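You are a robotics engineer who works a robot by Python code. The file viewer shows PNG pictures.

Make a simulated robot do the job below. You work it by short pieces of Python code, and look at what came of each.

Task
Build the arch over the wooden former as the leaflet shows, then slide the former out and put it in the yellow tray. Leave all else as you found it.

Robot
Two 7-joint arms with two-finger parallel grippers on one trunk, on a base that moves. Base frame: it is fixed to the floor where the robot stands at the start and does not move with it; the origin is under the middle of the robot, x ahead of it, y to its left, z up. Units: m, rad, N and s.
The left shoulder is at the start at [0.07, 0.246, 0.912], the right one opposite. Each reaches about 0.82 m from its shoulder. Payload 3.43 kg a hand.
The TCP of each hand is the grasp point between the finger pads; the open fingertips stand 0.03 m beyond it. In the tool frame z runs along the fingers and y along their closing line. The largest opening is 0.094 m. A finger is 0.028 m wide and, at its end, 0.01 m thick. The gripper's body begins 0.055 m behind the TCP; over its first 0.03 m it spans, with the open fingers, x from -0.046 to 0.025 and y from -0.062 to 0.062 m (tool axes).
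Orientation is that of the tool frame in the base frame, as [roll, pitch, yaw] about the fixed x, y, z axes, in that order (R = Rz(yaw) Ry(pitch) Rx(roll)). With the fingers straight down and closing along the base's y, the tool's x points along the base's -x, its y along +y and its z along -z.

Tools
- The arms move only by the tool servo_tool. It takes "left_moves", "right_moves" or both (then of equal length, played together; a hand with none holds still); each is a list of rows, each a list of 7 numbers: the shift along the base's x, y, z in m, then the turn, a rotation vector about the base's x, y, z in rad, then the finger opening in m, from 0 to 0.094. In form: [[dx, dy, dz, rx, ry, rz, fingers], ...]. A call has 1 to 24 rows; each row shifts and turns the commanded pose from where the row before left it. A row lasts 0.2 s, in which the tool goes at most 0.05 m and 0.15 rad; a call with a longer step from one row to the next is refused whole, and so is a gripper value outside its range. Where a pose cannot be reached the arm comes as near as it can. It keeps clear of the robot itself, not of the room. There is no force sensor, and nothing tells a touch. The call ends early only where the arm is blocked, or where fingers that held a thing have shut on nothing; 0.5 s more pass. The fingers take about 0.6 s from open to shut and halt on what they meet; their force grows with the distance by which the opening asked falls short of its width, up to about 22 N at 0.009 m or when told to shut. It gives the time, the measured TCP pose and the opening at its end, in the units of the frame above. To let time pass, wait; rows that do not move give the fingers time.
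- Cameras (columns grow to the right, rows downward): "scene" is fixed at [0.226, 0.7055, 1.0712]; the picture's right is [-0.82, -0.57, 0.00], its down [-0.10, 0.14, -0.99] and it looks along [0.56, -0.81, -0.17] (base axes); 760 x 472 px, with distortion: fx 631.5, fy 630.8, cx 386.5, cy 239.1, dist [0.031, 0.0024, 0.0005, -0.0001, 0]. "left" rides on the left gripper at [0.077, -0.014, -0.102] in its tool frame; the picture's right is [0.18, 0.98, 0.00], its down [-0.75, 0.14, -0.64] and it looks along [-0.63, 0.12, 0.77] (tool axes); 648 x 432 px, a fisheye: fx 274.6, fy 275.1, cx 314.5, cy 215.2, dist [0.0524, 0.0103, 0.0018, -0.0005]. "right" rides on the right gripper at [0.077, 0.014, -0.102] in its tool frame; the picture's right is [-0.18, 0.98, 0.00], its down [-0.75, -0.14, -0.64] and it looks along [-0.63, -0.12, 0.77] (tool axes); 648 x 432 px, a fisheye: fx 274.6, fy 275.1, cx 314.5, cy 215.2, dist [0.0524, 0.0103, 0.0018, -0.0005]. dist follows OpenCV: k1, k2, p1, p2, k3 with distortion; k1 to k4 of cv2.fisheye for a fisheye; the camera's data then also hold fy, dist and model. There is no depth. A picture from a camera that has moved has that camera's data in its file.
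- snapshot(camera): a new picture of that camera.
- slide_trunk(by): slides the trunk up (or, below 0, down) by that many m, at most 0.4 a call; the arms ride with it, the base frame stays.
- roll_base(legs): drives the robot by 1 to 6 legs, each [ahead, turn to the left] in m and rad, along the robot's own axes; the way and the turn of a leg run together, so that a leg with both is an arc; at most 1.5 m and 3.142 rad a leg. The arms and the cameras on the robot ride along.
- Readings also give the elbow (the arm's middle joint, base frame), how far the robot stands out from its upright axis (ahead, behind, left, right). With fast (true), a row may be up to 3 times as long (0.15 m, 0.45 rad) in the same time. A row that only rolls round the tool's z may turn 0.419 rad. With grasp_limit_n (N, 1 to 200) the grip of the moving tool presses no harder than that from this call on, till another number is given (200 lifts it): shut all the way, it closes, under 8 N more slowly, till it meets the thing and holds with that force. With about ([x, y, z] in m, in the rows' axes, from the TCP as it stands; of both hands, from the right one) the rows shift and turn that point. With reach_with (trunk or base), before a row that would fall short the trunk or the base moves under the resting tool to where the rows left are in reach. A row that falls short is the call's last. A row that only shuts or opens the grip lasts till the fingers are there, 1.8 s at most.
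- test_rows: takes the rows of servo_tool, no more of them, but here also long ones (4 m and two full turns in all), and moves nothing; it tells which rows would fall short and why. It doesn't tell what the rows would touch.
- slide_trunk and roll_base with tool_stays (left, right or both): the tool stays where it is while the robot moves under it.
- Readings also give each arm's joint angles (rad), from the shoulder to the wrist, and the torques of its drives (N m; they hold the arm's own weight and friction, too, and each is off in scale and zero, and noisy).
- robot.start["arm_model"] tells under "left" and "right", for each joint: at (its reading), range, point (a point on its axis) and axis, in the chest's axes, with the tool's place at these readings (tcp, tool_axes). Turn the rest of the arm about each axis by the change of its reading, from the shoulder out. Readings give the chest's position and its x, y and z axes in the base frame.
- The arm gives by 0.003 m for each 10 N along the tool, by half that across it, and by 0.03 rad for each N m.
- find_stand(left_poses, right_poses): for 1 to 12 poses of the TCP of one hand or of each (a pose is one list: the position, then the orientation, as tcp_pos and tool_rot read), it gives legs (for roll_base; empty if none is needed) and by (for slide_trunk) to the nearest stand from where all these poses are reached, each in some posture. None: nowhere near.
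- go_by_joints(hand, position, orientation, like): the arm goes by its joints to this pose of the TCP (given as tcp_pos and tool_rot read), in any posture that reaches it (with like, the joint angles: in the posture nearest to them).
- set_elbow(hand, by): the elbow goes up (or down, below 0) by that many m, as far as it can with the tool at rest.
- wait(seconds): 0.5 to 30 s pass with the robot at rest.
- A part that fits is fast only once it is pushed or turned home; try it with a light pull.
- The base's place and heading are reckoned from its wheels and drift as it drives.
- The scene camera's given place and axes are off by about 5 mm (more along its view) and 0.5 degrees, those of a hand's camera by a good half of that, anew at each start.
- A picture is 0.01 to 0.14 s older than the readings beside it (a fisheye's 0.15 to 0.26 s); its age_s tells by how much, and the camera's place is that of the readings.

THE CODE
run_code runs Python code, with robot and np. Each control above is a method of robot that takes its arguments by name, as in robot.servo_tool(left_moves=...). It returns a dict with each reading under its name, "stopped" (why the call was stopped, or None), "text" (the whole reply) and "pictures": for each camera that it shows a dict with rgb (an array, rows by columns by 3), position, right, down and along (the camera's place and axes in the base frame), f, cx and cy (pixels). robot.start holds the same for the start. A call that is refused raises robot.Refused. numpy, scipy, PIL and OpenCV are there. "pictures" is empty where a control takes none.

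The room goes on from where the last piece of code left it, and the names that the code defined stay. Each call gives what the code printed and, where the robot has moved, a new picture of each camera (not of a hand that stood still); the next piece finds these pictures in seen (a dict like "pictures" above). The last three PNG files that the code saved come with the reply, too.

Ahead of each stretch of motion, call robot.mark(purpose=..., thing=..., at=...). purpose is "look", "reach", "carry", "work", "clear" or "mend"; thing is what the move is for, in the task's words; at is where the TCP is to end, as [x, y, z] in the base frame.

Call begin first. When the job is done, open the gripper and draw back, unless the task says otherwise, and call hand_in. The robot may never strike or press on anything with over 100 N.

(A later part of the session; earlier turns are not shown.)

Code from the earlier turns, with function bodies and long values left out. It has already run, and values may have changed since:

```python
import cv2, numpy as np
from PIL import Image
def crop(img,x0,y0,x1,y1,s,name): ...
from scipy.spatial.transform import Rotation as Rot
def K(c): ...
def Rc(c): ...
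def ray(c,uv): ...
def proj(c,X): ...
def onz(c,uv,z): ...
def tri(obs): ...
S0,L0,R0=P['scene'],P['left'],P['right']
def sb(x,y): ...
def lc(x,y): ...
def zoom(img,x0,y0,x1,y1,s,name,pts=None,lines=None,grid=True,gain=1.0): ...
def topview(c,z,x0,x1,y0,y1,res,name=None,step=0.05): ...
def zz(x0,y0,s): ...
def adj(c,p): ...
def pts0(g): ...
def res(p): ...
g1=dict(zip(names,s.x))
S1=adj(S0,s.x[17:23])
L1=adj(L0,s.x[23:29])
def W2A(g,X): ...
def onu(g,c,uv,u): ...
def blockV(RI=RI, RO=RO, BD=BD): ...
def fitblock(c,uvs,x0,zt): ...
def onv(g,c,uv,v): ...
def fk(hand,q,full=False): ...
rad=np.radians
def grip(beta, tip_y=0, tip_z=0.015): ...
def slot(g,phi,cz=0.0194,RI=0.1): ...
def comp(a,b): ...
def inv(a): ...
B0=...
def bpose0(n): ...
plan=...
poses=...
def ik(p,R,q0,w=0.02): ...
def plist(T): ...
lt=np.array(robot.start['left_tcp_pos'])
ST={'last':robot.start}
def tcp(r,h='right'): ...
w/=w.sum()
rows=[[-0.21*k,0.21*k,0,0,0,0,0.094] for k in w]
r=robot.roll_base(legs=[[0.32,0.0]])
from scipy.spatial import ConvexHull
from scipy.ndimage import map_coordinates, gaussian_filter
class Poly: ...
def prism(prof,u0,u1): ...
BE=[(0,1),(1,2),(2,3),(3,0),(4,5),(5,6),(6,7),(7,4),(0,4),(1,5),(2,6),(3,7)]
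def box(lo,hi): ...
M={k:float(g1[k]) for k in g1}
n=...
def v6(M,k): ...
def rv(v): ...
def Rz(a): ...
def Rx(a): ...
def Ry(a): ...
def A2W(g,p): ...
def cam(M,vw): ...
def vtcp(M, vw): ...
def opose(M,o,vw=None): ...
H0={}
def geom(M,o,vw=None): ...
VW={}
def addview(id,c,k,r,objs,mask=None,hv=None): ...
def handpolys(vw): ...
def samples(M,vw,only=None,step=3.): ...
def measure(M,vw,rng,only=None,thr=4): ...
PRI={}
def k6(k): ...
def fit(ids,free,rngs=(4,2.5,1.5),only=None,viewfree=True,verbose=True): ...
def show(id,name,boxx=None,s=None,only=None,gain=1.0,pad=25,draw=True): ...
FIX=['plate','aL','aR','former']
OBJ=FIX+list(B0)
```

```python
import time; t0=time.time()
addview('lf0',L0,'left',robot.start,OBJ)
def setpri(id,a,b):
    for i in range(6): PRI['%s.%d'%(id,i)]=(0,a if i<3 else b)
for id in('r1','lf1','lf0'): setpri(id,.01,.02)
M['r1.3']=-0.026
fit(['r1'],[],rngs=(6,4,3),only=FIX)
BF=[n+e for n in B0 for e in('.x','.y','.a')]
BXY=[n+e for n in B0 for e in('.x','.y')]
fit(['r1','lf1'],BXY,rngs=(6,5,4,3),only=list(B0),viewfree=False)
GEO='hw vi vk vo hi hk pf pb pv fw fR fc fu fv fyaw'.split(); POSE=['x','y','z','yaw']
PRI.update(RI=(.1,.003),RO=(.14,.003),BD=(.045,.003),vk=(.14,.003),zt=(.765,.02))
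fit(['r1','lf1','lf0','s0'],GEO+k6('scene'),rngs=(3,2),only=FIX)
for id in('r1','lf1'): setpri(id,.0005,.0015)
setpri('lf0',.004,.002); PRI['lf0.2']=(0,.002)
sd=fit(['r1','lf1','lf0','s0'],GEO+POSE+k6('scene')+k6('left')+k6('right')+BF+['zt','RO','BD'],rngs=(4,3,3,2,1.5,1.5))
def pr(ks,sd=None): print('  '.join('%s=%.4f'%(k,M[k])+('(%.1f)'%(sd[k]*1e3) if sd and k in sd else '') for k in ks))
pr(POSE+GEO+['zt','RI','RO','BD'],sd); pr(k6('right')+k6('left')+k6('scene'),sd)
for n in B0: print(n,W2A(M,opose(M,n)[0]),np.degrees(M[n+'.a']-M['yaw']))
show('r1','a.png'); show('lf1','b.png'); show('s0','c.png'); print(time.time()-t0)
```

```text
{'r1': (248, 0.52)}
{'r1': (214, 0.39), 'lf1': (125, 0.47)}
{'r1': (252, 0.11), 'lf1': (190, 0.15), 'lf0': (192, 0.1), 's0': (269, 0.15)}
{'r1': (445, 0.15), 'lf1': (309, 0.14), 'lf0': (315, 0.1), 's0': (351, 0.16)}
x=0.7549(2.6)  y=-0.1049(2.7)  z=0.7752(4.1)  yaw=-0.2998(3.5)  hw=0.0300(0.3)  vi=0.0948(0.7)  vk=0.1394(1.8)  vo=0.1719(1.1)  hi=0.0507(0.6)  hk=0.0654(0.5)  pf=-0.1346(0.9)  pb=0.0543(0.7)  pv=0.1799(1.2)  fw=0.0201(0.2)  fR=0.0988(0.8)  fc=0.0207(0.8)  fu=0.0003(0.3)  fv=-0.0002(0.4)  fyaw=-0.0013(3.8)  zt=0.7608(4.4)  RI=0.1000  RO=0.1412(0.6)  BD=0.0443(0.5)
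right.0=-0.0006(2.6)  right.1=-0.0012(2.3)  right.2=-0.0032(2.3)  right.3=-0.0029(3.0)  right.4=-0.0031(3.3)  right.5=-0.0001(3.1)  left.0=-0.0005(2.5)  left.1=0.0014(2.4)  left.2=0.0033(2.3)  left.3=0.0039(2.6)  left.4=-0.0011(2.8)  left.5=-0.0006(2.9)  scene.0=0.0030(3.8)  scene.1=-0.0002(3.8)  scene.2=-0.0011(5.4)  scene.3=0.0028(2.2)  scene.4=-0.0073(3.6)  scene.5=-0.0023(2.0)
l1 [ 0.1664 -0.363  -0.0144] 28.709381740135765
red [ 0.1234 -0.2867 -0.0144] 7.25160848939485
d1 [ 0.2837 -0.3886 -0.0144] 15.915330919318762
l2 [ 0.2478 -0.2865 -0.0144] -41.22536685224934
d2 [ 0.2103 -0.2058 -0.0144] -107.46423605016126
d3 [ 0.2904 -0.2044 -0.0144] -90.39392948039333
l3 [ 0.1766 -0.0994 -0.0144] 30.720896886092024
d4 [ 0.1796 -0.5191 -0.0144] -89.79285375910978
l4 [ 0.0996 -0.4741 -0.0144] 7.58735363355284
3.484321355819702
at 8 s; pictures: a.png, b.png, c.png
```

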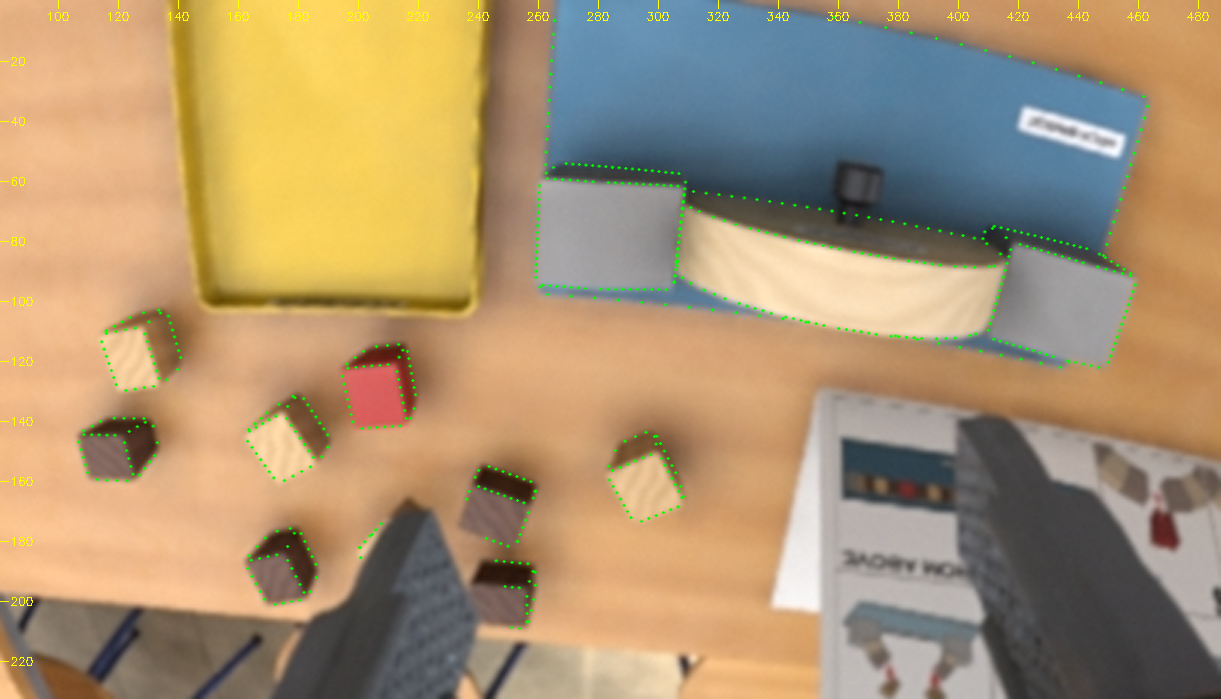

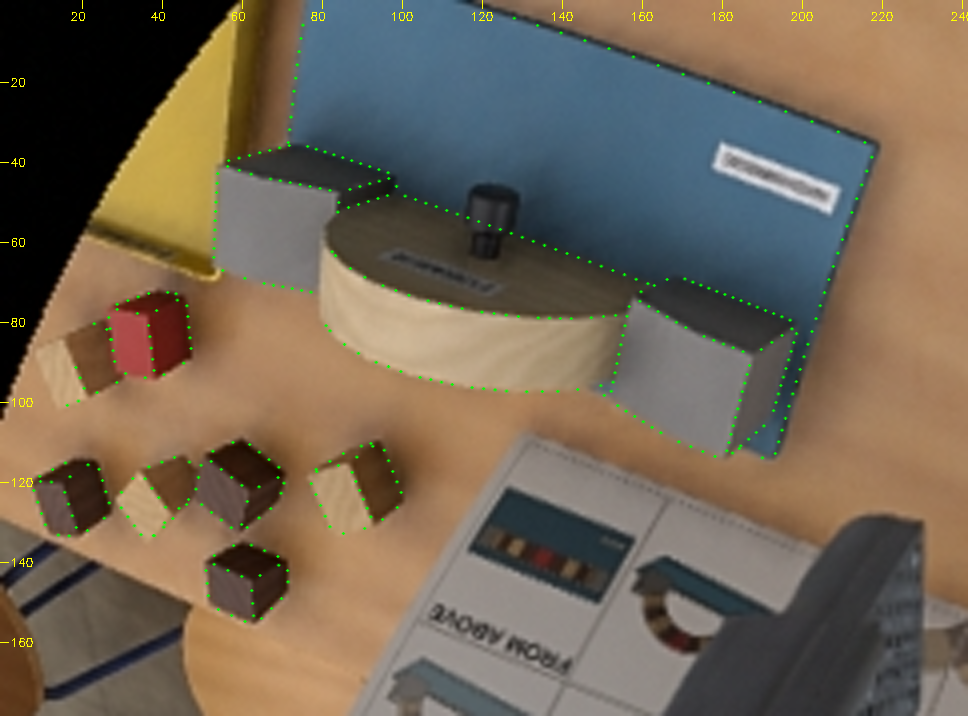

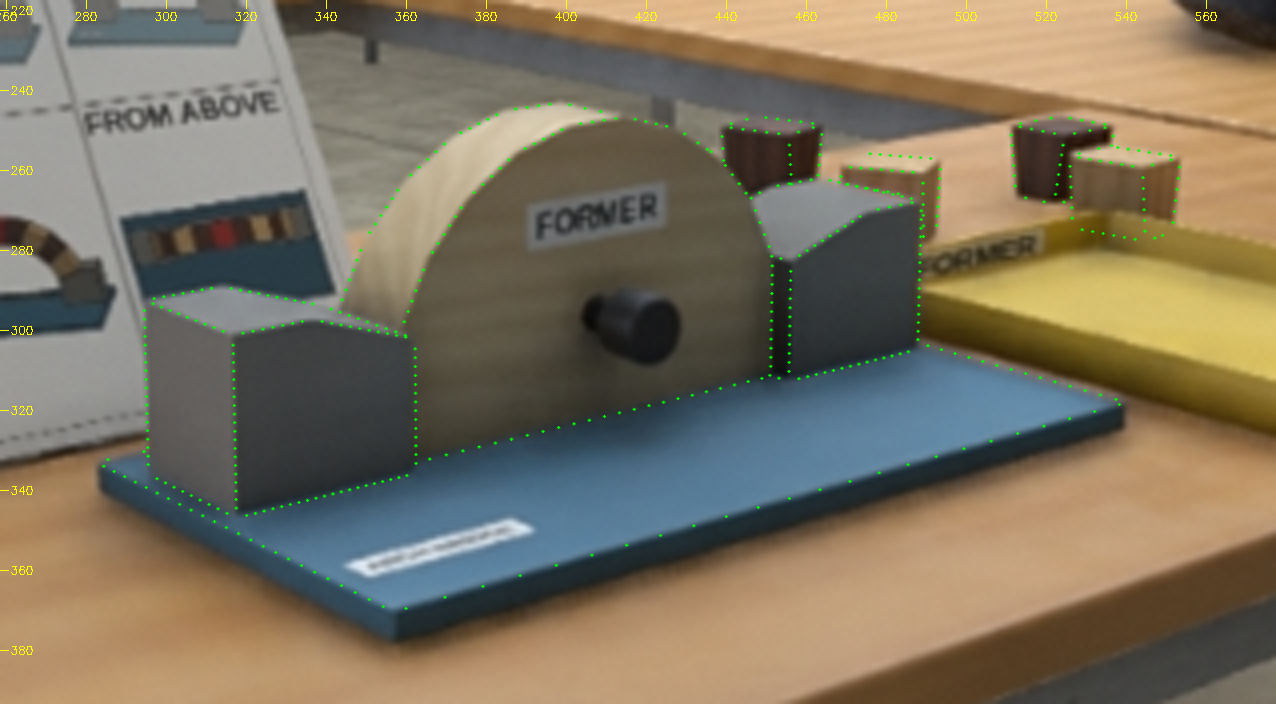

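```python
from scipy.spatial.transform import Slerp
def back(T,d): return T[0]-d*T[1][:,2],T[1]
def shift(T,v): return T[0]+np.array(v,float),T[1]
def rvec(R): return Rot.from_matrix(R).as_rotvec()
def mix(A,B,t): return A[0]+(B[0]-A[0])*t, rv(rvec(B[1]@A[1].T)*t)@A[1]
def bez(W,t):
    W=list(W)
    while len(W)>1: W=[mix(a,b,t) for a,b in zip(W[:-1],W[1:])]
    return W[0]
def path(W,v=.04,w=.13,blend=.04,ease=(True,True)):
    # waypoints with rounded corners, resampled to rows
    cost=lambda a,b:max(np.linalg.norm(b[0]-a[0])/v,np.linalg.norm(rvec(b[1]@a[1].T))/w)
    D=[W[0]]
    for i in range(1,len(W)):
        if i<len(W)-1:
            f0=min(.5,blend/max(1e-6,np.linalg.norm(W[i][0]-W[i-1][0]))); f1=min(.5,blend/max(1e-6,np.linalg.norm(W[i][0]-W[i+1][0])))
            a=mix(W[i],W[i-1],f0); b=mix(W[i],W[i+1],f1); s=D[-1]
            D+=[mix(s,a,t) for t in np.linspace(0,1,11)[1:]]+[bez([a,W[i],b],t) for t in np.linspace(0,1,11)[1:]]
        else: s=D[-1]; D+=[mix(s,W[i],t) for t in np.linspace(0,1,11)[1:]]
    cs=np.r_[0,np.cumsum([cost(a,b)+1e-9 for a,b in zip(D[:-1],D[1:])])]
    n=1
    while True:
        k=np.ones(n)
        if ease[0]: k[0]=.5
        if ease[1]:
            k[-1]=.3
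            if n>2: k[-2]=.7
        if k.sum()>=cs[-1]: break
        n+=1
    out=[]
    for s in np.cumsum(k)/k.sum()*cs[-1]:
        i=min(np.searchsorted(cs,s,side='right')-1,len(D)-2); out.append(mix(D[i],D[i+1],(s-cs[i])/(cs[i+1]-cs[i])))
    return out
def torows(T0,Ts,gap):
    g=np.broadcast_to(gap,len(Ts)); rows=[]
    for T,x in zip(Ts,g): rows.append([float(a) for a in np.r_[T[0]-T0[0],rvec(T[1]@T0[1].T),x]]); T0=T
    return rows
ST['cmd']=tcp(r)
def go(Ts,gap,**kw):
    for i in range(0,len(Ts),24):
        g=np.broadcast_to(gap,len(Ts))[i:i+24]; part=Ts[i:i+24]
        r=robot.servo_tool(right_moves=torows(ST['cmd'],part,g),**kw); ST['cmd']=part[-1]; ST['last']=r; T=tcp(r)
        print('t',r['time'],'rows',len(part),'stop',r['stopped'],'err mm',np.round((T[0]-part[-1][0])*1e3,1),'mrad',np.round(rvec(T[1]@part[-1][1].T)*1e3,1),'gap',r['right_finger_gap'],'q',r['right_joint angles'],'chest',r['chest position'][2])
        if r['stopped']: print(r['text']); raise RuntimeError('stopped')
    return r
def surf(lo,hi,st=.006):
    ax=[np.linspace(a,b,max(2,int(abs(b-a)/st)+1)) for a,b in zip(lo,hi)]; G=np.stack(np.meshgrid(*ax,indexing='ij'),-1); m=np.ones(G.shape[:3],bool); m[1:-1,1:-1,1:-1]=False; return G[m]
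def handpts(gap):
    g=gap/2
    return np.vstack([surf((-.014,s*g,-.06),(.014,s*(g+.016),.008)) for s in(1,-1)]+[surf((-.014,s*g,0),(.014,s*(g+.01),.03),.003) for s in(1,-1)]+[surf((-.046,-.062,-.11),(.03,.062,-.055)),surf((-.045,-.045,-.24),(.045,.045,-.11),.01),surf((.04,-.005,-.13),(.103,.035,-.095))])
def env():
    lf=np.array([[u,v,w] for v in(.005,.44) for u,w in((.10,-.014),(.245,.255),(.28,-.014))])
    return {'leaflet':Poly(A2W(M,lf)),'tray':Poly(A2W(M,box((-.2,-.428,-.014),(.075,-.22,.012)))),'table':Poly(A2W(M,box((-.24,-.75,-.05),(.35,.46,M['zt']-M['z']))))}
def clear(Ts,gap,objs,held=None,n=3):
    PP=env(); PP.update({o:Poly(geom(M,o)[0]) for o in objs}); hp=handpts(gap); out={}
    if held is not None: hp=np.vstack([hp,blockV()@held[1].T+held[0]])
    for T in Ts:
        X=hp@T[1].T+T[0]
        for o,pl in PP.items(): out[o]=min(out.get(o,9),(X@pl.eq[:,:3].T+pl.eq[:,3]).max(1).min())
    return [(o,round(float(d)*1e3,1)) for o,d in sorted(out.items(),key=lambda x:x[1])[:n]]
for n,phi,b in plan:
    G=grip(rad(b)); Tp=comp(opose(M,n),G); Tq=comp(slot(M,rad(phi)),G)
    print(n,clear([Tp,back(Tp,.03),back(Tp,.06)],.066,[o for o in OBJ if o!=n]),clear([Tq],.06,FIX))
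    print('   ',robot.test_rows(right_moves=torows(ST['cmd'],[back(Tp,.06),Tp,shift(Tp,[0,0,.1]),shift(Tq,[0,0,.1]),Tq],.07))['text'])
```

```text
l1 [('table', 8.0), ('red', 24.8), ('l2', 26.6)] [('aR', 4.2), ('former', 9.8), ('plate', 61.6)]
    every row is in reach
l2 [('table', 7.0), ('d2', 15.7), ('l1', 17.5)] [('aL', 5.0), ('former', 9.6), ('plate', 62.6)]
    every row is in reach
d1 [('table', 9.1), ('l1', 25.4), ('l2', 31.8)] [('former', 9.8), ('aR', 36.6), ('plate', 90.2)]
    every row is in reach
d3 [('table', 8.0), ('l2', 8.7), ('d2', 21.8)] [('former', 9.6), ('aL', 37.6), ('plate', 91.4)]
    every row is in reach
l4 [('table', 12.6), ('d4', 17.4), ('tray', 29.5)] [('former', 12.6), ('aR', 63.8), ('plate', 110.9)]
    every row is in reach
l3 [('table', 11.4), ('d2', 37.4), ('d3', 48.6)] [('former', 11.6), ('aL', 64.8), ('plate', 112.0)]
    every row is in reach
d4 [('table', 15.0), ('l4', 41.5), ('l1', 59.2)] [('former', 14.9), ('aR', 86.3), ('aL', 113.3)]
    every row is in reach
d2 [('table', 12.6), ('l2', 29.3), ('red', 31.9)] [('former', 12.6), ('aL', 88.4), ('aR', 112.3)]
    every row is in reach
red [('tray', 3.9), ('table', 15.0), ('l2', 31.0)] [('former', 15.0), ('aL', 103.8), ('aR', 103.8)]
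    every row is in reach
at 8 s; pictures: scene
```

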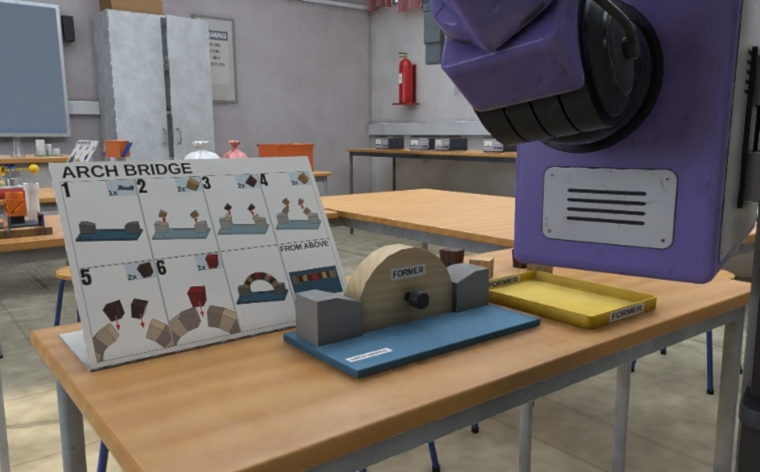

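```python
MT=[]
def snap(id,objs,k='right',**kw):
    r=robot.snapshot(camera=k); c=r['pictures'][k]
    if 'right_tcp_pos' not in r: r=ST['last']
    return addview(id,c,k,r,objs,**kw)
n,phi,b=plan[0]; G=grip(rad(b)); Tp=comp(opose(M,n),G)
Ts=path([ST['cmd'],back(Tp,.06)]); print(len(Ts),clear(Ts,.094,OBJ))
gs=np.linspace(.094,.068,len(Ts)); h=int(len(Ts)*.58)
robot.mark(purpose='reach',thing='first light block',at=[float(x) for x in Tp[0]])
r=go(Ts[:h],gs[:h]); print(r['pictures'].keys()); snap('r2',OBJ)
r=go(Ts[h:],.068); snap('r3',OBJ)
show('r2','a.png'); show('r3','b.png')
```

```text
16 [('l2', 20.7), ('l1', 24.8), ('red', 28.3)]
t 10.2 rows 9 stop None err mm [-0.8  1.   0.7] mrad [ 3.6 -0.6  3.3] gap 0.0798 q [2.253, 1.147, 0.991, 2.032, -0.703, -2.227, 0.552] chest 1.112
dict_keys([])
t 12.0 rows 7 stop None err mm [-1.4 -0.3 -0.3] mrad [ 0.7 -0.4 -3.2] gap 0.068 q [1.827, 1.306, 1.012, 1.918, -1.534, -1.796, -0.51] chest 1.1133
at 12 s; pictures: scene, right, a.png, b.png
```

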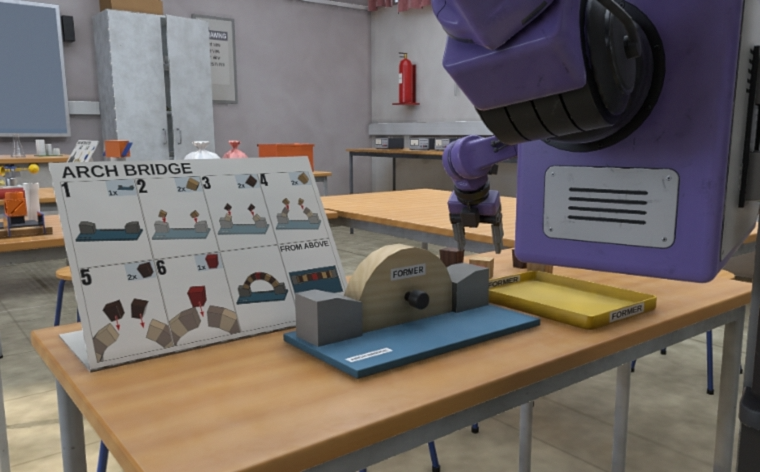

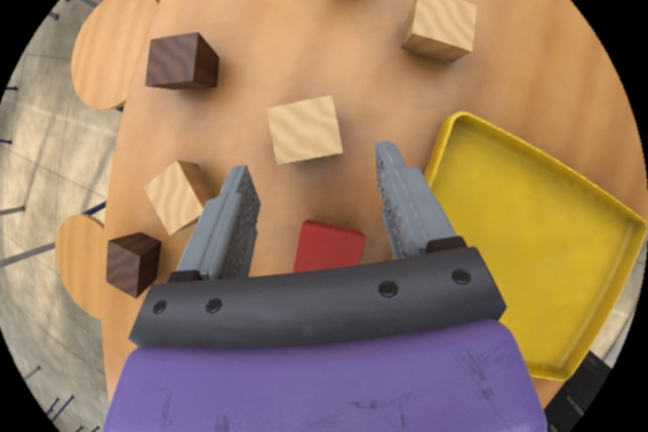

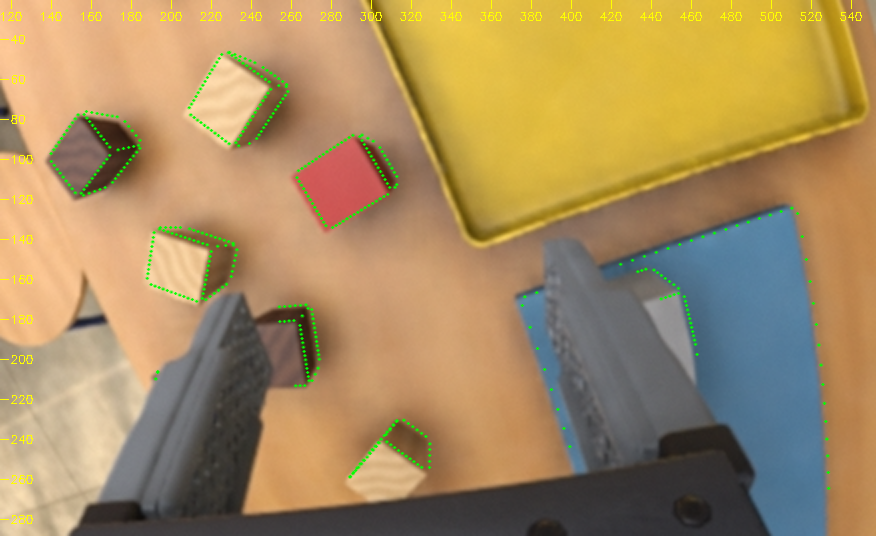

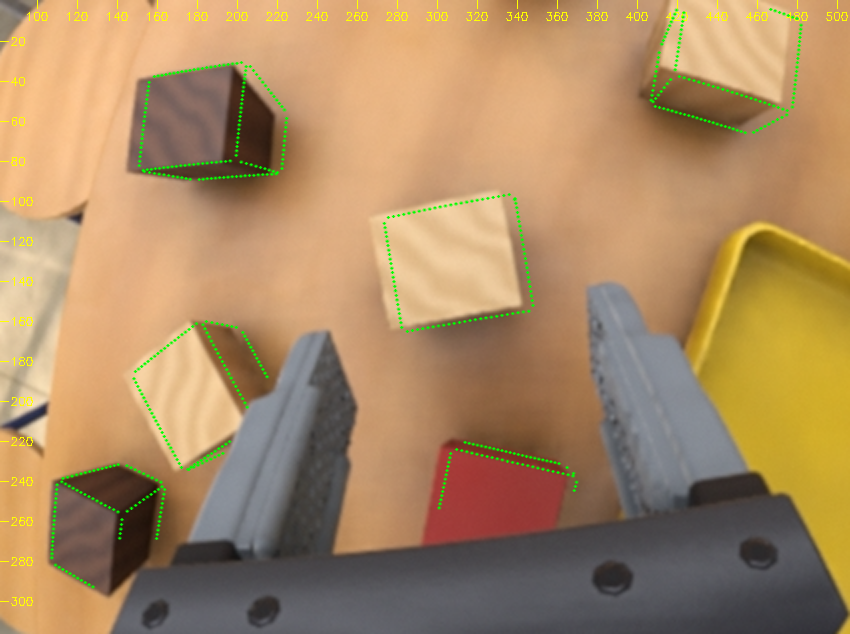

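```python
def refresh():
    # average the two independent pose readings (camera's and TCP's) of each right-hand view
    vs=[v for v in VW.values() if v['k']=='right']
    for v in vs:
        if 'raw' not in v: v['raw']=((v['c']['position'].copy(),v['R'].T.copy()),v['T'])
    ms=[comp(inv(v['raw'][1]),v['raw'][0]) for v in vs]+[comp(inv(tcp(robot.start)),(R0['position'],Rc(R0).T))]
    mt=(np.mean([m[0] for m in ms]+[[.077,.014,-.102]]*4,0),Rot.from_matrix([m[1] for m in ms]).mean().as_matrix())
    for v in vs:
        C=mix(v['raw'][0],comp(v['raw'][1],mt),.5); v['c']=dict(v['c']); v['c']['position']=C[0]; v['R']=C[1].T; v['T']=comp(C,inv(mt))
    return ms
for m in refresh(): print(m[0],rvec(m[1]))
def loose(id,rngs=(8,5,3,2),only=None):
    setpri(id,.005,.005); fit([id],[],rngs=rngs,only=only); setpri(id,.0005,.0015)
loose('r2'); loose('r3')
IDS=['r1','lf1','lf0','s0','r2','r3']
ALL=GEO+POSE+k6('scene')+k6('left')+k6('right')+BF+['zt','RO','RI','BD']
sd=fit(IDS,ALL,rngs=(3,2,1.5,1.5))
pr(POSE+GEO+['zt','RI','RO','BD'],sd); pr(k6('right'),sd)
for id in IDS: print(id,v6(M,id))
def fingers(id,name):
    vw=VW[id]; c=cam(M,vw); p,R=vtcp(M,vw); g=vw['gap']/2
    ls=[proj(c,np.array([[.014,s*g,-.02],[.014,s*g,.03],[-.014,s*g,.03],[-.014,s*g,-.0]])@R.T+p) for s in(1,-1)]+[proj(c,np.array([[.014,s*g,.03],[.014,s*(g+.01),.03],[.014,s*(g+.01),.01]])@R.T+p) for s in(1,-1)]
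    zoom(vw['c']['rgb'],190,120,450,280,5,name,lines=ls)
show('r3','a.png'); fingers('r3','b.png')
```

```text
[ 0.0773  0.0137 -0.1028] [-0.5055 -0.6115  1.6758]
[ 0.0782  0.0128 -0.1005] [-0.5065 -0.6071  1.6774]
[ 0.0786  0.0137 -0.102 ] [-0.5057 -0.6098  1.6768]
[ 0.0778  0.0145 -0.1014] [-0.5064 -0.612   1.6777]
{'r2': (315, 0.21)}
{'r3': (415, 0.21)}
{'r1': (440, 0.16), 'lf1': (308, 0.15), 'lf0': (317, 0.11), 's0': (350, 0.16), 'r2': (295, 0.16), 'r3': (412, 0.12)}
x=0.7574(1.1)  y=-0.1034(0.9)  z=0.7742(2.4)  yaw=-0.2973(2.9)  hw=0.0300(0.2)  vi=0.0951(0.4)  vk=0.1395(1.7)  vo=0.1723(0.4)  hi=0.0509(0.6)  hk=0.0656(0.4)  pf=-0.1349(0.4)  pb=0.0547(0.4)  pv=0.1803(0.4)  fw=0.0201(0.2)  fR=0.0991(0.5)  fc=0.0206(0.8)  fu=0.0002(0.3)  fv=-0.0001(0.4)  fyaw=-0.0007(3.7)  zt=0.7600(2.4)  RI=0.0998(0.7)  RO=0.1409(0.6)  BD=0.0447(0.2)
right.0=-0.0007(1.0)  right.1=-0.0003(1.2)  right.2=-0.0023(2.1)  right.3=-0.0009(2.0)  right.4=-0.0054(1.9)  right.5=-0.0016(2.5)
r1 [ 0.      0.0001 -0.0001  0.0001 -0.0014  0.0022]
lf1 [ 0.      0.     -0.0001  0.0004  0.0006 -0.0008]
lf0 [-0.0023  0.0015  0.0026  0.0001 -0.0017  0.0016]
s0 [0. 0. 0. 0. 0. 0.]
r2 [-0.0001 -0.0004  0.0002 -0.0012 -0.0002 -0.0004]
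r3 [ 0.      0.0003 -0.0002  0.0011  0.001  -0.002 ]
at 12 s; pictures: a.png, b.png
```

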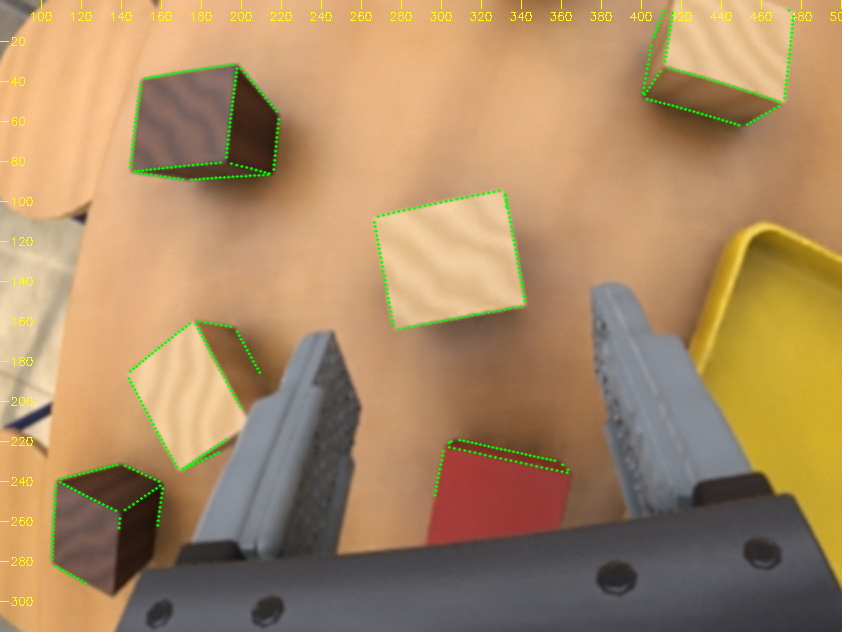

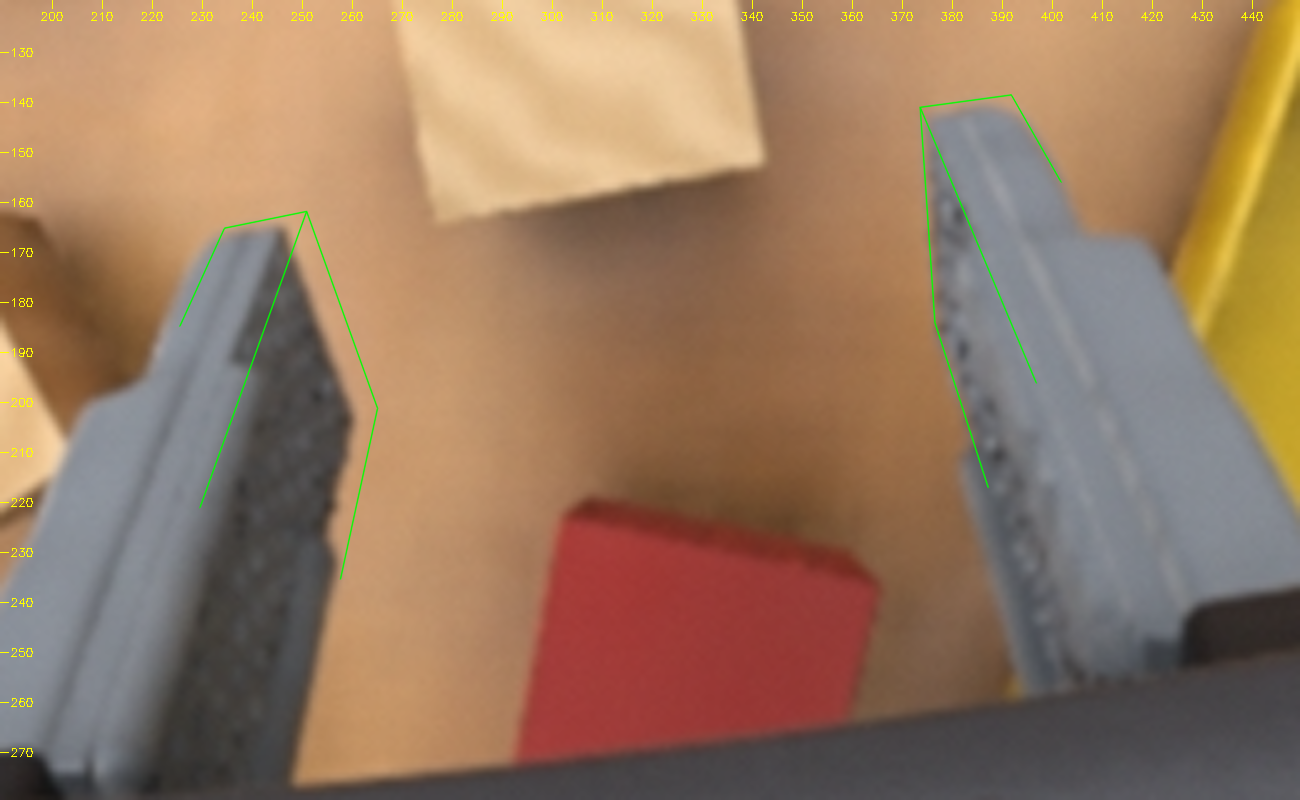

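```python
fingers('r1','a.png'); fingers('r2','b.png')
```

```text
at 12 s; pictures: a.png, b.png
```

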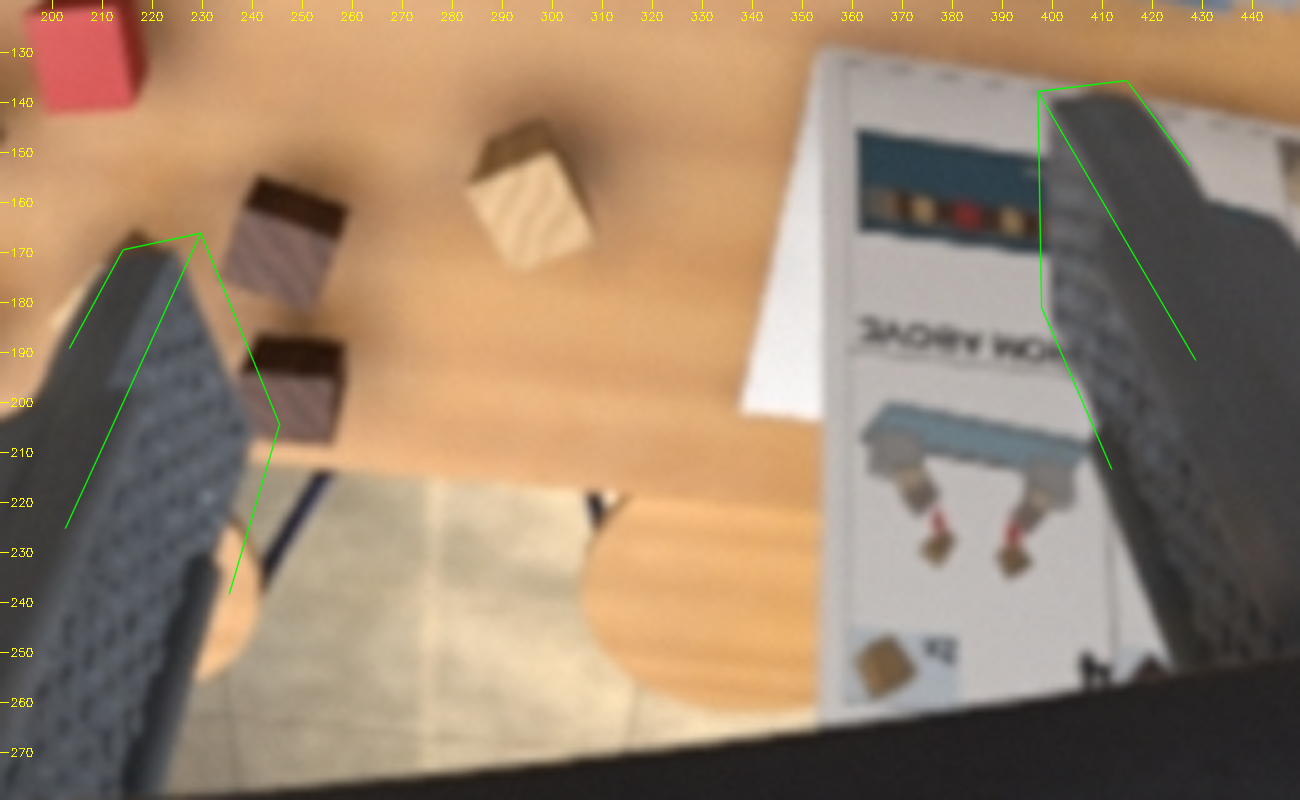

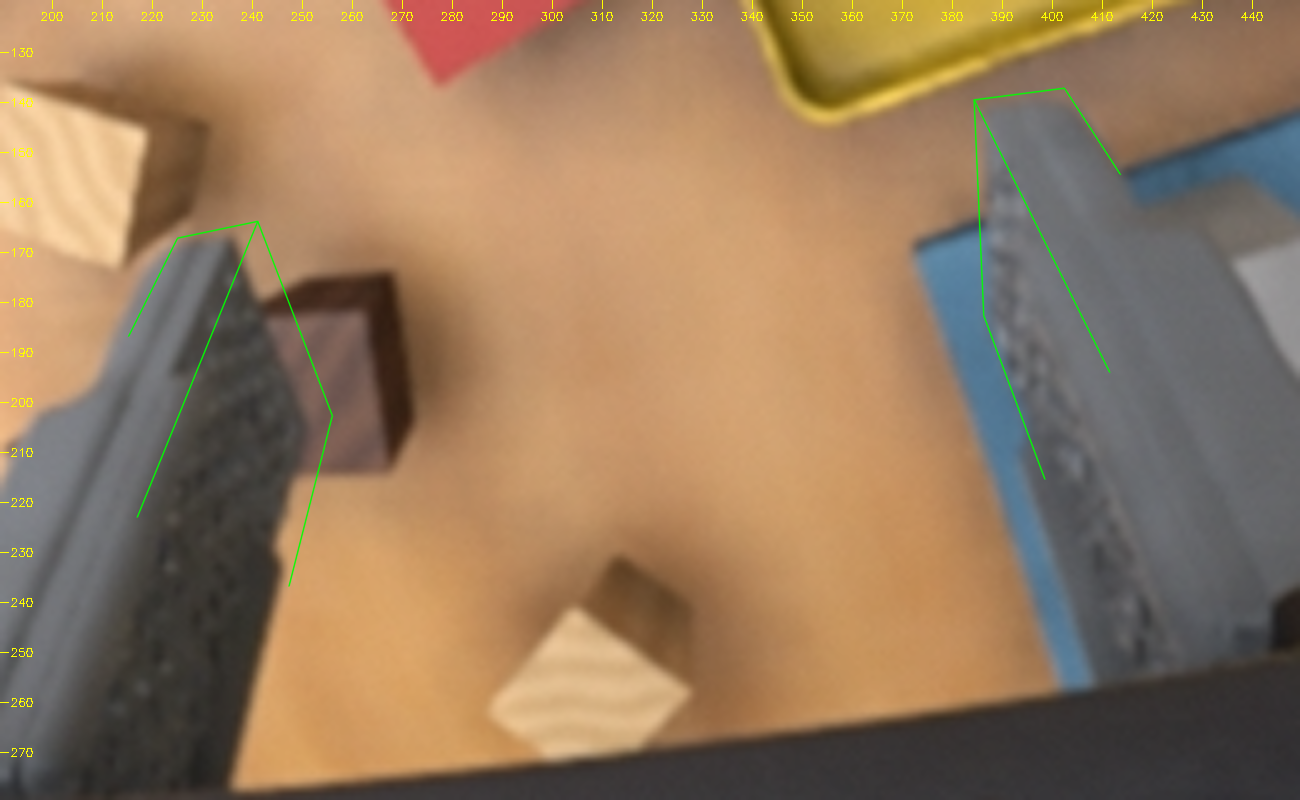

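```python
zf=zz(190,120,5)
FP=[(.068,-1,1,zf(281,229)),(.068,-1,-1,zf(354,415)),(.068,1,1,zf(928,113)),(.0798,-1,1,zf(233,238)),(.0798,-1,-1,zf(307,425)),(.0798,1,1,zf(984,106)),(.0939,-1,1,zf(176,252)),(.0939,-1,-1,zf(251,435)),(.0939,1,1,zf(1051,100)),(.0939,1,-1,zf(1053,322))]
M.update(gx=.014,gz=.03,gy=0.); PRI.update(gx=(.014,.0005),gz=(.03,.0007),gy=(0,.0005)); PRI['right.2']=(0,.006); PRI['left.2']=(0,.006)
def extra(m):
    vw=VW['r3']; c=cam(m,vw); p,R=vtcp(m,vw)
    X=np.array([[sx*m['gx'],sy*(g/2+m['gy']),m['gz']] for g,sy,sx,uv in FP])@R.T+p
    return ((proj(c,X)-np.array([f[3] for f in FP]))/1.0).ravel()
def fit(ids,free,rngs=(4,2.5,1.5),only=None,viewfree=True,verbose=True):
    free=list(free)
    if viewfree:
        for id in (ids if viewfree is True else viewfree):
            if VW[id]['k']!='scene':
                free+=k6(id)
                for i in range(6): PRI.setdefault('%s.%d'%(id,i),(0,.0005 if i<3 else .0015))
    for rng in rngs:
        ms={id:measure(M,VW[id],rng,only) for id in ids}
        def rview(m,id):
            vw=VW[id]; c=cam(m,vw); Xs=[]
            if not ms[id]: return np.zeros(0)
            for o,(I,J,T,uv,N,w) in ms[id].items():
                V=geom(m,o,vw)[0]; Xs.append(V[I]+(V[J]-V[I])*T[:,None])
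            uv,N,w=cat[id]; return ((proj(c,np.vstack(Xs))-uv)*N).sum(1)*w
        cat={id:[np.concatenate([x[k] for x in ms[id].values()]) for k in(3,4,5)] for id in ids if ms[id]}
        for it in range(3):
            r0={id:rview(M,id) for id in ids}; r=np.concatenate(list(r0.values())); e=extra(M)
            if it==0:
                Jm=np.zeros((len(r),len(free))); Je=np.zeros((len(e),len(free)))
                for j,k in enumerate(free):
                    m=dict(M); m[k]+=1e-6; a=0; pre=k.split('.')[0]
                    if pre in('right','gx','gy','gz') or pre.endswith('@h'): Je[:,j]=(extra(m)-e)/1e-6
                    for id in ids:
                        n=len(r0[id])
                        if '.' not in k or pre==id or pre==VW[id]['k'] or pre in ms[id] or ('hv' in VW[id] and VW[id]['hv']['id']==pre): Jm[a:a+n,j]=(rview(m,id)-r0[id])/1e-6
                        a+=n
            W=1/(1+(r/(.3*rng))**2)/1.0**2
            Hs=Jm.T@(Jm*W[:,None])+Je.T@Je; b=Jm.T@(W*r)+Je.T@e
            for j,k in enumerate(free):
                if k in PRI: Hs[j,j]+=1/PRI[k][1]**2; b[j]+=(M[k]-PRI[k][0])/PRI[k][1]**2
                else: Hs[j,j]+=1/.1**2
            d=-np.linalg.solve(Hs,b)
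            for j,k in enumerate(free): M[k]+=d[j]
    sd=dict(zip(free,np.sqrt(np.diag(np.linalg.inv(Hs)))))
    if verbose: print({id:(len(r0[id]),round(float(np.median(np.abs(r0[id]))),2)) for id in ids if len(r0[id])})
    return sd
ALL+=['gx','gy','gz']
sd=fit(IDS,ALL,rngs=(3,2,1.5,1.5))
pr(POSE+GEO+['zt','RI','RO','BD','gx','gy','gz'],sd); pr(k6('right')+k6('left'),sd); print(np.round(extra(M),1))
for id in IDS: print(id,v6(M,id))
```

```text
{'r1': (443, 0.16), 'lf1': (309, 0.16), 'lf0': (317, 0.11), 's0': (349, 0.15), 'r2': (305, 0.17), 'r3': (411, 0.11)}
x=0.7582(0.9)  y=-0.1036(0.7)  z=0.7690(1.7)  yaw=-0.2995(2.4)  hw=0.0301(0.2)  vi=0.0951(0.4)  vk=0.1396(1.7)  vo=0.1724(0.4)  hi=0.0510(0.6)  hk=0.0657(0.4)  pf=-0.1349(0.4)  pb=0.0546(0.4)  pv=0.1804(0.4)  fw=0.0201(0.2)  fR=0.0992(0.5)  fc=0.0207(0.8)  fu=0.0003(0.3)  fv=-0.0001(0.4)  fyaw=-0.0010(3.7)  zt=0.7548(1.7)  RI=0.1000(0.7)  RO=0.1412(0.6)  BD=0.0448(0.2)  gx=0.0135(0.2)  gy=0.0007(0.4)  gz=0.0297(0.7)
right.0=0.0006(0.3)  right.1=-0.0018(0.6)  right.2=0.0024(1.5)  right.3=-0.0029(1.8)  right.4=-0.0032(1.7)  right.5=-0.0023(2.1)  left.0=0.0005(1.6)  left.1=0.0011(1.8)  left.2=0.0086(2.3)  left.3=0.0037(2.4)  left.4=-0.0025(2.2)  left.5=-0.0004(2.2)
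[ 0.3 -0.5  0.3  1.1  0.   0.6 -0.1 -0.3  0.4  0.6 -0.   0.4 -0.3 -0.7  0.9  0.4 -0.2 -0.1 -0.1 -1.6]
r1 [-0.0001  0.     -0.0002 -0.0003 -0.0006  0.0022]
lf1 [ 0.      0.     -0.0001  0.0003  0.0006 -0.0009]
lf0 [-0.0021  0.0008  0.0022  0.0001 -0.0015  0.0015]
s0 [0. 0. 0. 0. 0. 0.]
r2 [-0.0001 -0.0005  0.0002 -0.0014 -0.     -0.0005]
r3 [-0.0002  0.0005 -0.      0.0015  0.0011 -0.0021]
at 12 s; pictures: none, as the robot has not moved
```

```python
Tp=comp(opose(M,n),G); print(Tp[0],comp(inv(ST['cmd']),Tp)[0])
Ts=path([ST['cmd'],back(Tp,.03),Tp],v=.025); print(len(Ts),clear(Ts,.068,OBJ))
go(Ts,.068)
r=go([Tp],0.0,grasp_limit_n=8)
def sethand(n,T):
    p,R=comp(inv(T),opose(M,n)); o=n+'@h'; H0[o]=R
    for i in range(6): M['%s.%d'%(o,i)]=p[i] if i<3 else 0.; PRI['%s.%d'%(o,i)]=(p[i],.003) if i<3 else (0,.03)
    return o
oh=sethand(n,Tp); OBJ.remove(n)
snap('r4',OBJ+[oh]); refresh(); fit(['r4'],k6(oh),rngs=(5,3,2,1.5)); print(v6(M,oh),inv(G)[0]); show('r4','a.png')
```

```text
[ 0.8072 -0.4854  0.7958] [-0.003  -0.0036  0.0652]
5 [('table', 8.0), ('l1', 10.7), ('red', 24.5)]
t 13.6 rows 5 stop None err mm [-1.7  0.7  0.9] mrad [ 2.2 -2.7 -3.9] gap 0.068 q [1.726, 1.251, 0.953, 1.773, -1.676, -1.56, -0.611] chest 1.1133
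t 15.7 rows 1 stop None err mm [-1.4  0.5  0.5] mrad [ 0.9 -1.2  1.1] gap 0.0488 q [1.728, 1.253, 0.949, 1.773, -1.679, -1.555, -0.618] chest 1.1133
{'r4': (404, 0.28)}
[-0.0075 -0.0003  0.0393 -0.0109  0.0077  0.0097] [-0.0075  0.      0.043 ]
at 16 s; pictures: scene, right, a.png
```

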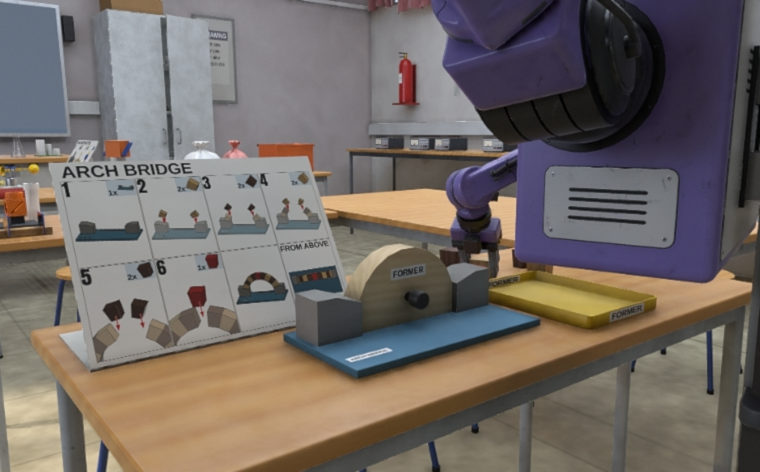

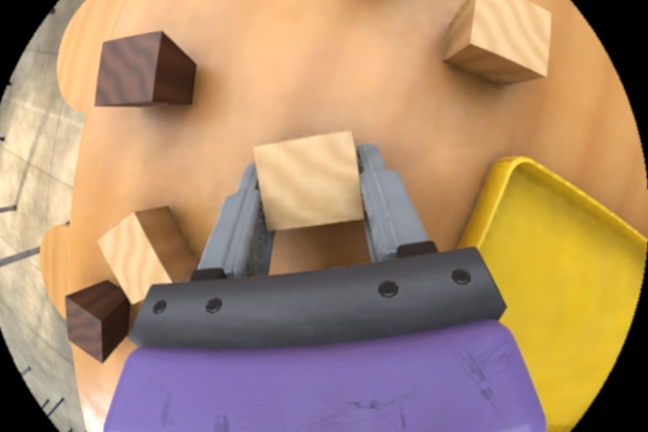

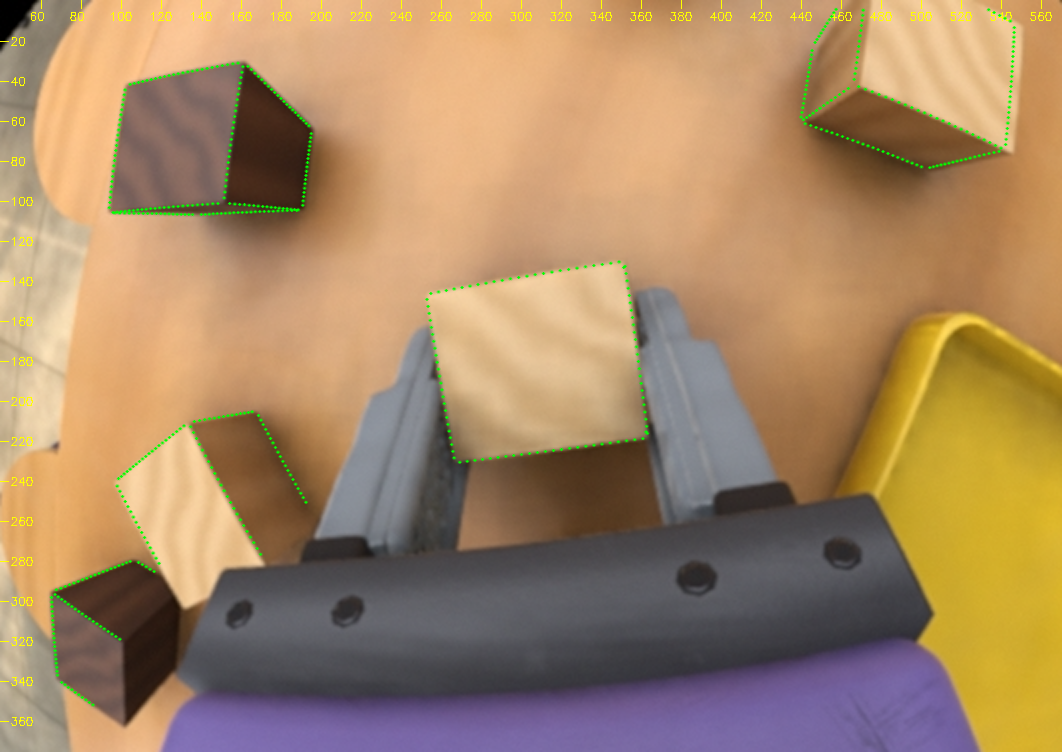

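```python
print(VW['r4']['gap'])
rr=robot.snapshot(camera='right'); print(rr['text'])
snap('r4',OBJ+[oh]); refresh(); print(VW['r4']['gap'])
loose('r4',only=OBJ)
IDS.append('r4'); BF=[n+e for n in B0 for e in('.x','.y','.a')]
sd=fit(IDS,ALL+k6(oh),rngs=(3,2,1.5,1.5))
pr(POSE+GEO+['zt','RI','RO','BD','gx','gy','gz'],sd); pr(k6('right')+k6('left')+k6(oh),sd); print(np.round(extra(M),1))
for id in IDS: print(id,v6(M,id))
show('r4','a.png'); fingers('r4','b.png')
```

```text
0.0488
taken
0.0488
{'r4': (369, 0.15)}
{'r1': (443, 0.16), 'lf1': (310, 0.14), 'lf0': (309, 0.11), 's0': (348, 0.15), 'r2': (306, 0.15), 'r3': (406, 0.15), 'r4': (462, 0.13)}
x=0.7584(0.8)  y=-0.1044(0.6)  z=0.7703(1.5)  yaw=-0.3003(2.3)  hw=0.0299(0.2)  vi=0.0947(0.4)  vk=0.1392(1.7)  vo=0.1717(0.4)  hi=0.0508(0.5)  hk=0.0655(0.4)  pf=-0.1343(0.4)  pb=0.0543(0.4)  pv=0.1797(0.4)  fw=0.0200(0.2)  fR=0.0988(0.5)  fc=0.0207(0.8)  fu=0.0002(0.3)  fv=-0.0001(0.4)  fyaw=-0.0014(3.7)  zt=0.7567(1.4)  RI=0.0990(0.5)  RO=0.1401(0.4)  BD=0.0445(0.1)  gx=0.0134(0.2)  gy=0.0005(0.4)  gz=0.0297(0.6)
right.0=0.0008(0.3)  right.1=-0.0018(0.5)  right.2=0.0033(1.3)  right.3=-0.0028(1.5)  right.4=-0.0024(1.4)  right.5=-0.0024(2.0)  left.0=-0.0013(1.5)  left.1=0.0009(1.7)  left.2=0.0101(2.2)  left.3=0.0039(2.4)  left.4=-0.0009(2.2)  left.5=-0.0009(2.1)  l1@h.0=-0.0076(1.0)  l1@h.1=-0.0002(0.7)  l1@h.2=0.0392(1.3)  l1@h.3=-0.0115(16.7)  l1@h.4=0.0077(20.7)  l1@h.5=0.0099(10.9)
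[ 0.3 -0.6  0.3  1.1 -0.   0.5 -0.1 -0.3  0.4  0.6  0.   0.4 -0.4 -0.6  0.8  0.4 -0.1 -0.2  0.1 -1.6]
r1 [-0.0002  0.     -0.0001 -0.0002 -0.0002  0.0017]
lf1 [-0.     -0.     -0.0001  0.0003  0.0007 -0.001 ]
lf0 [-0.0015  0.0016  0.002   0.0001 -0.0014  0.0016]
s0 [0. 0. 0. 0. 0. 0.]
r2 [-0.0001 -0.0004 -0.0002 -0.0013 -0.0003 -0.0013]
r3 [ 0.0002  0.0016 -0.0011  0.0026  0.0021 -0.0054]
r4 [-0.0004 -0.0011  0.0013 -0.0012 -0.001   0.0046]
at 16 s; pictures: a.png, b.png
```

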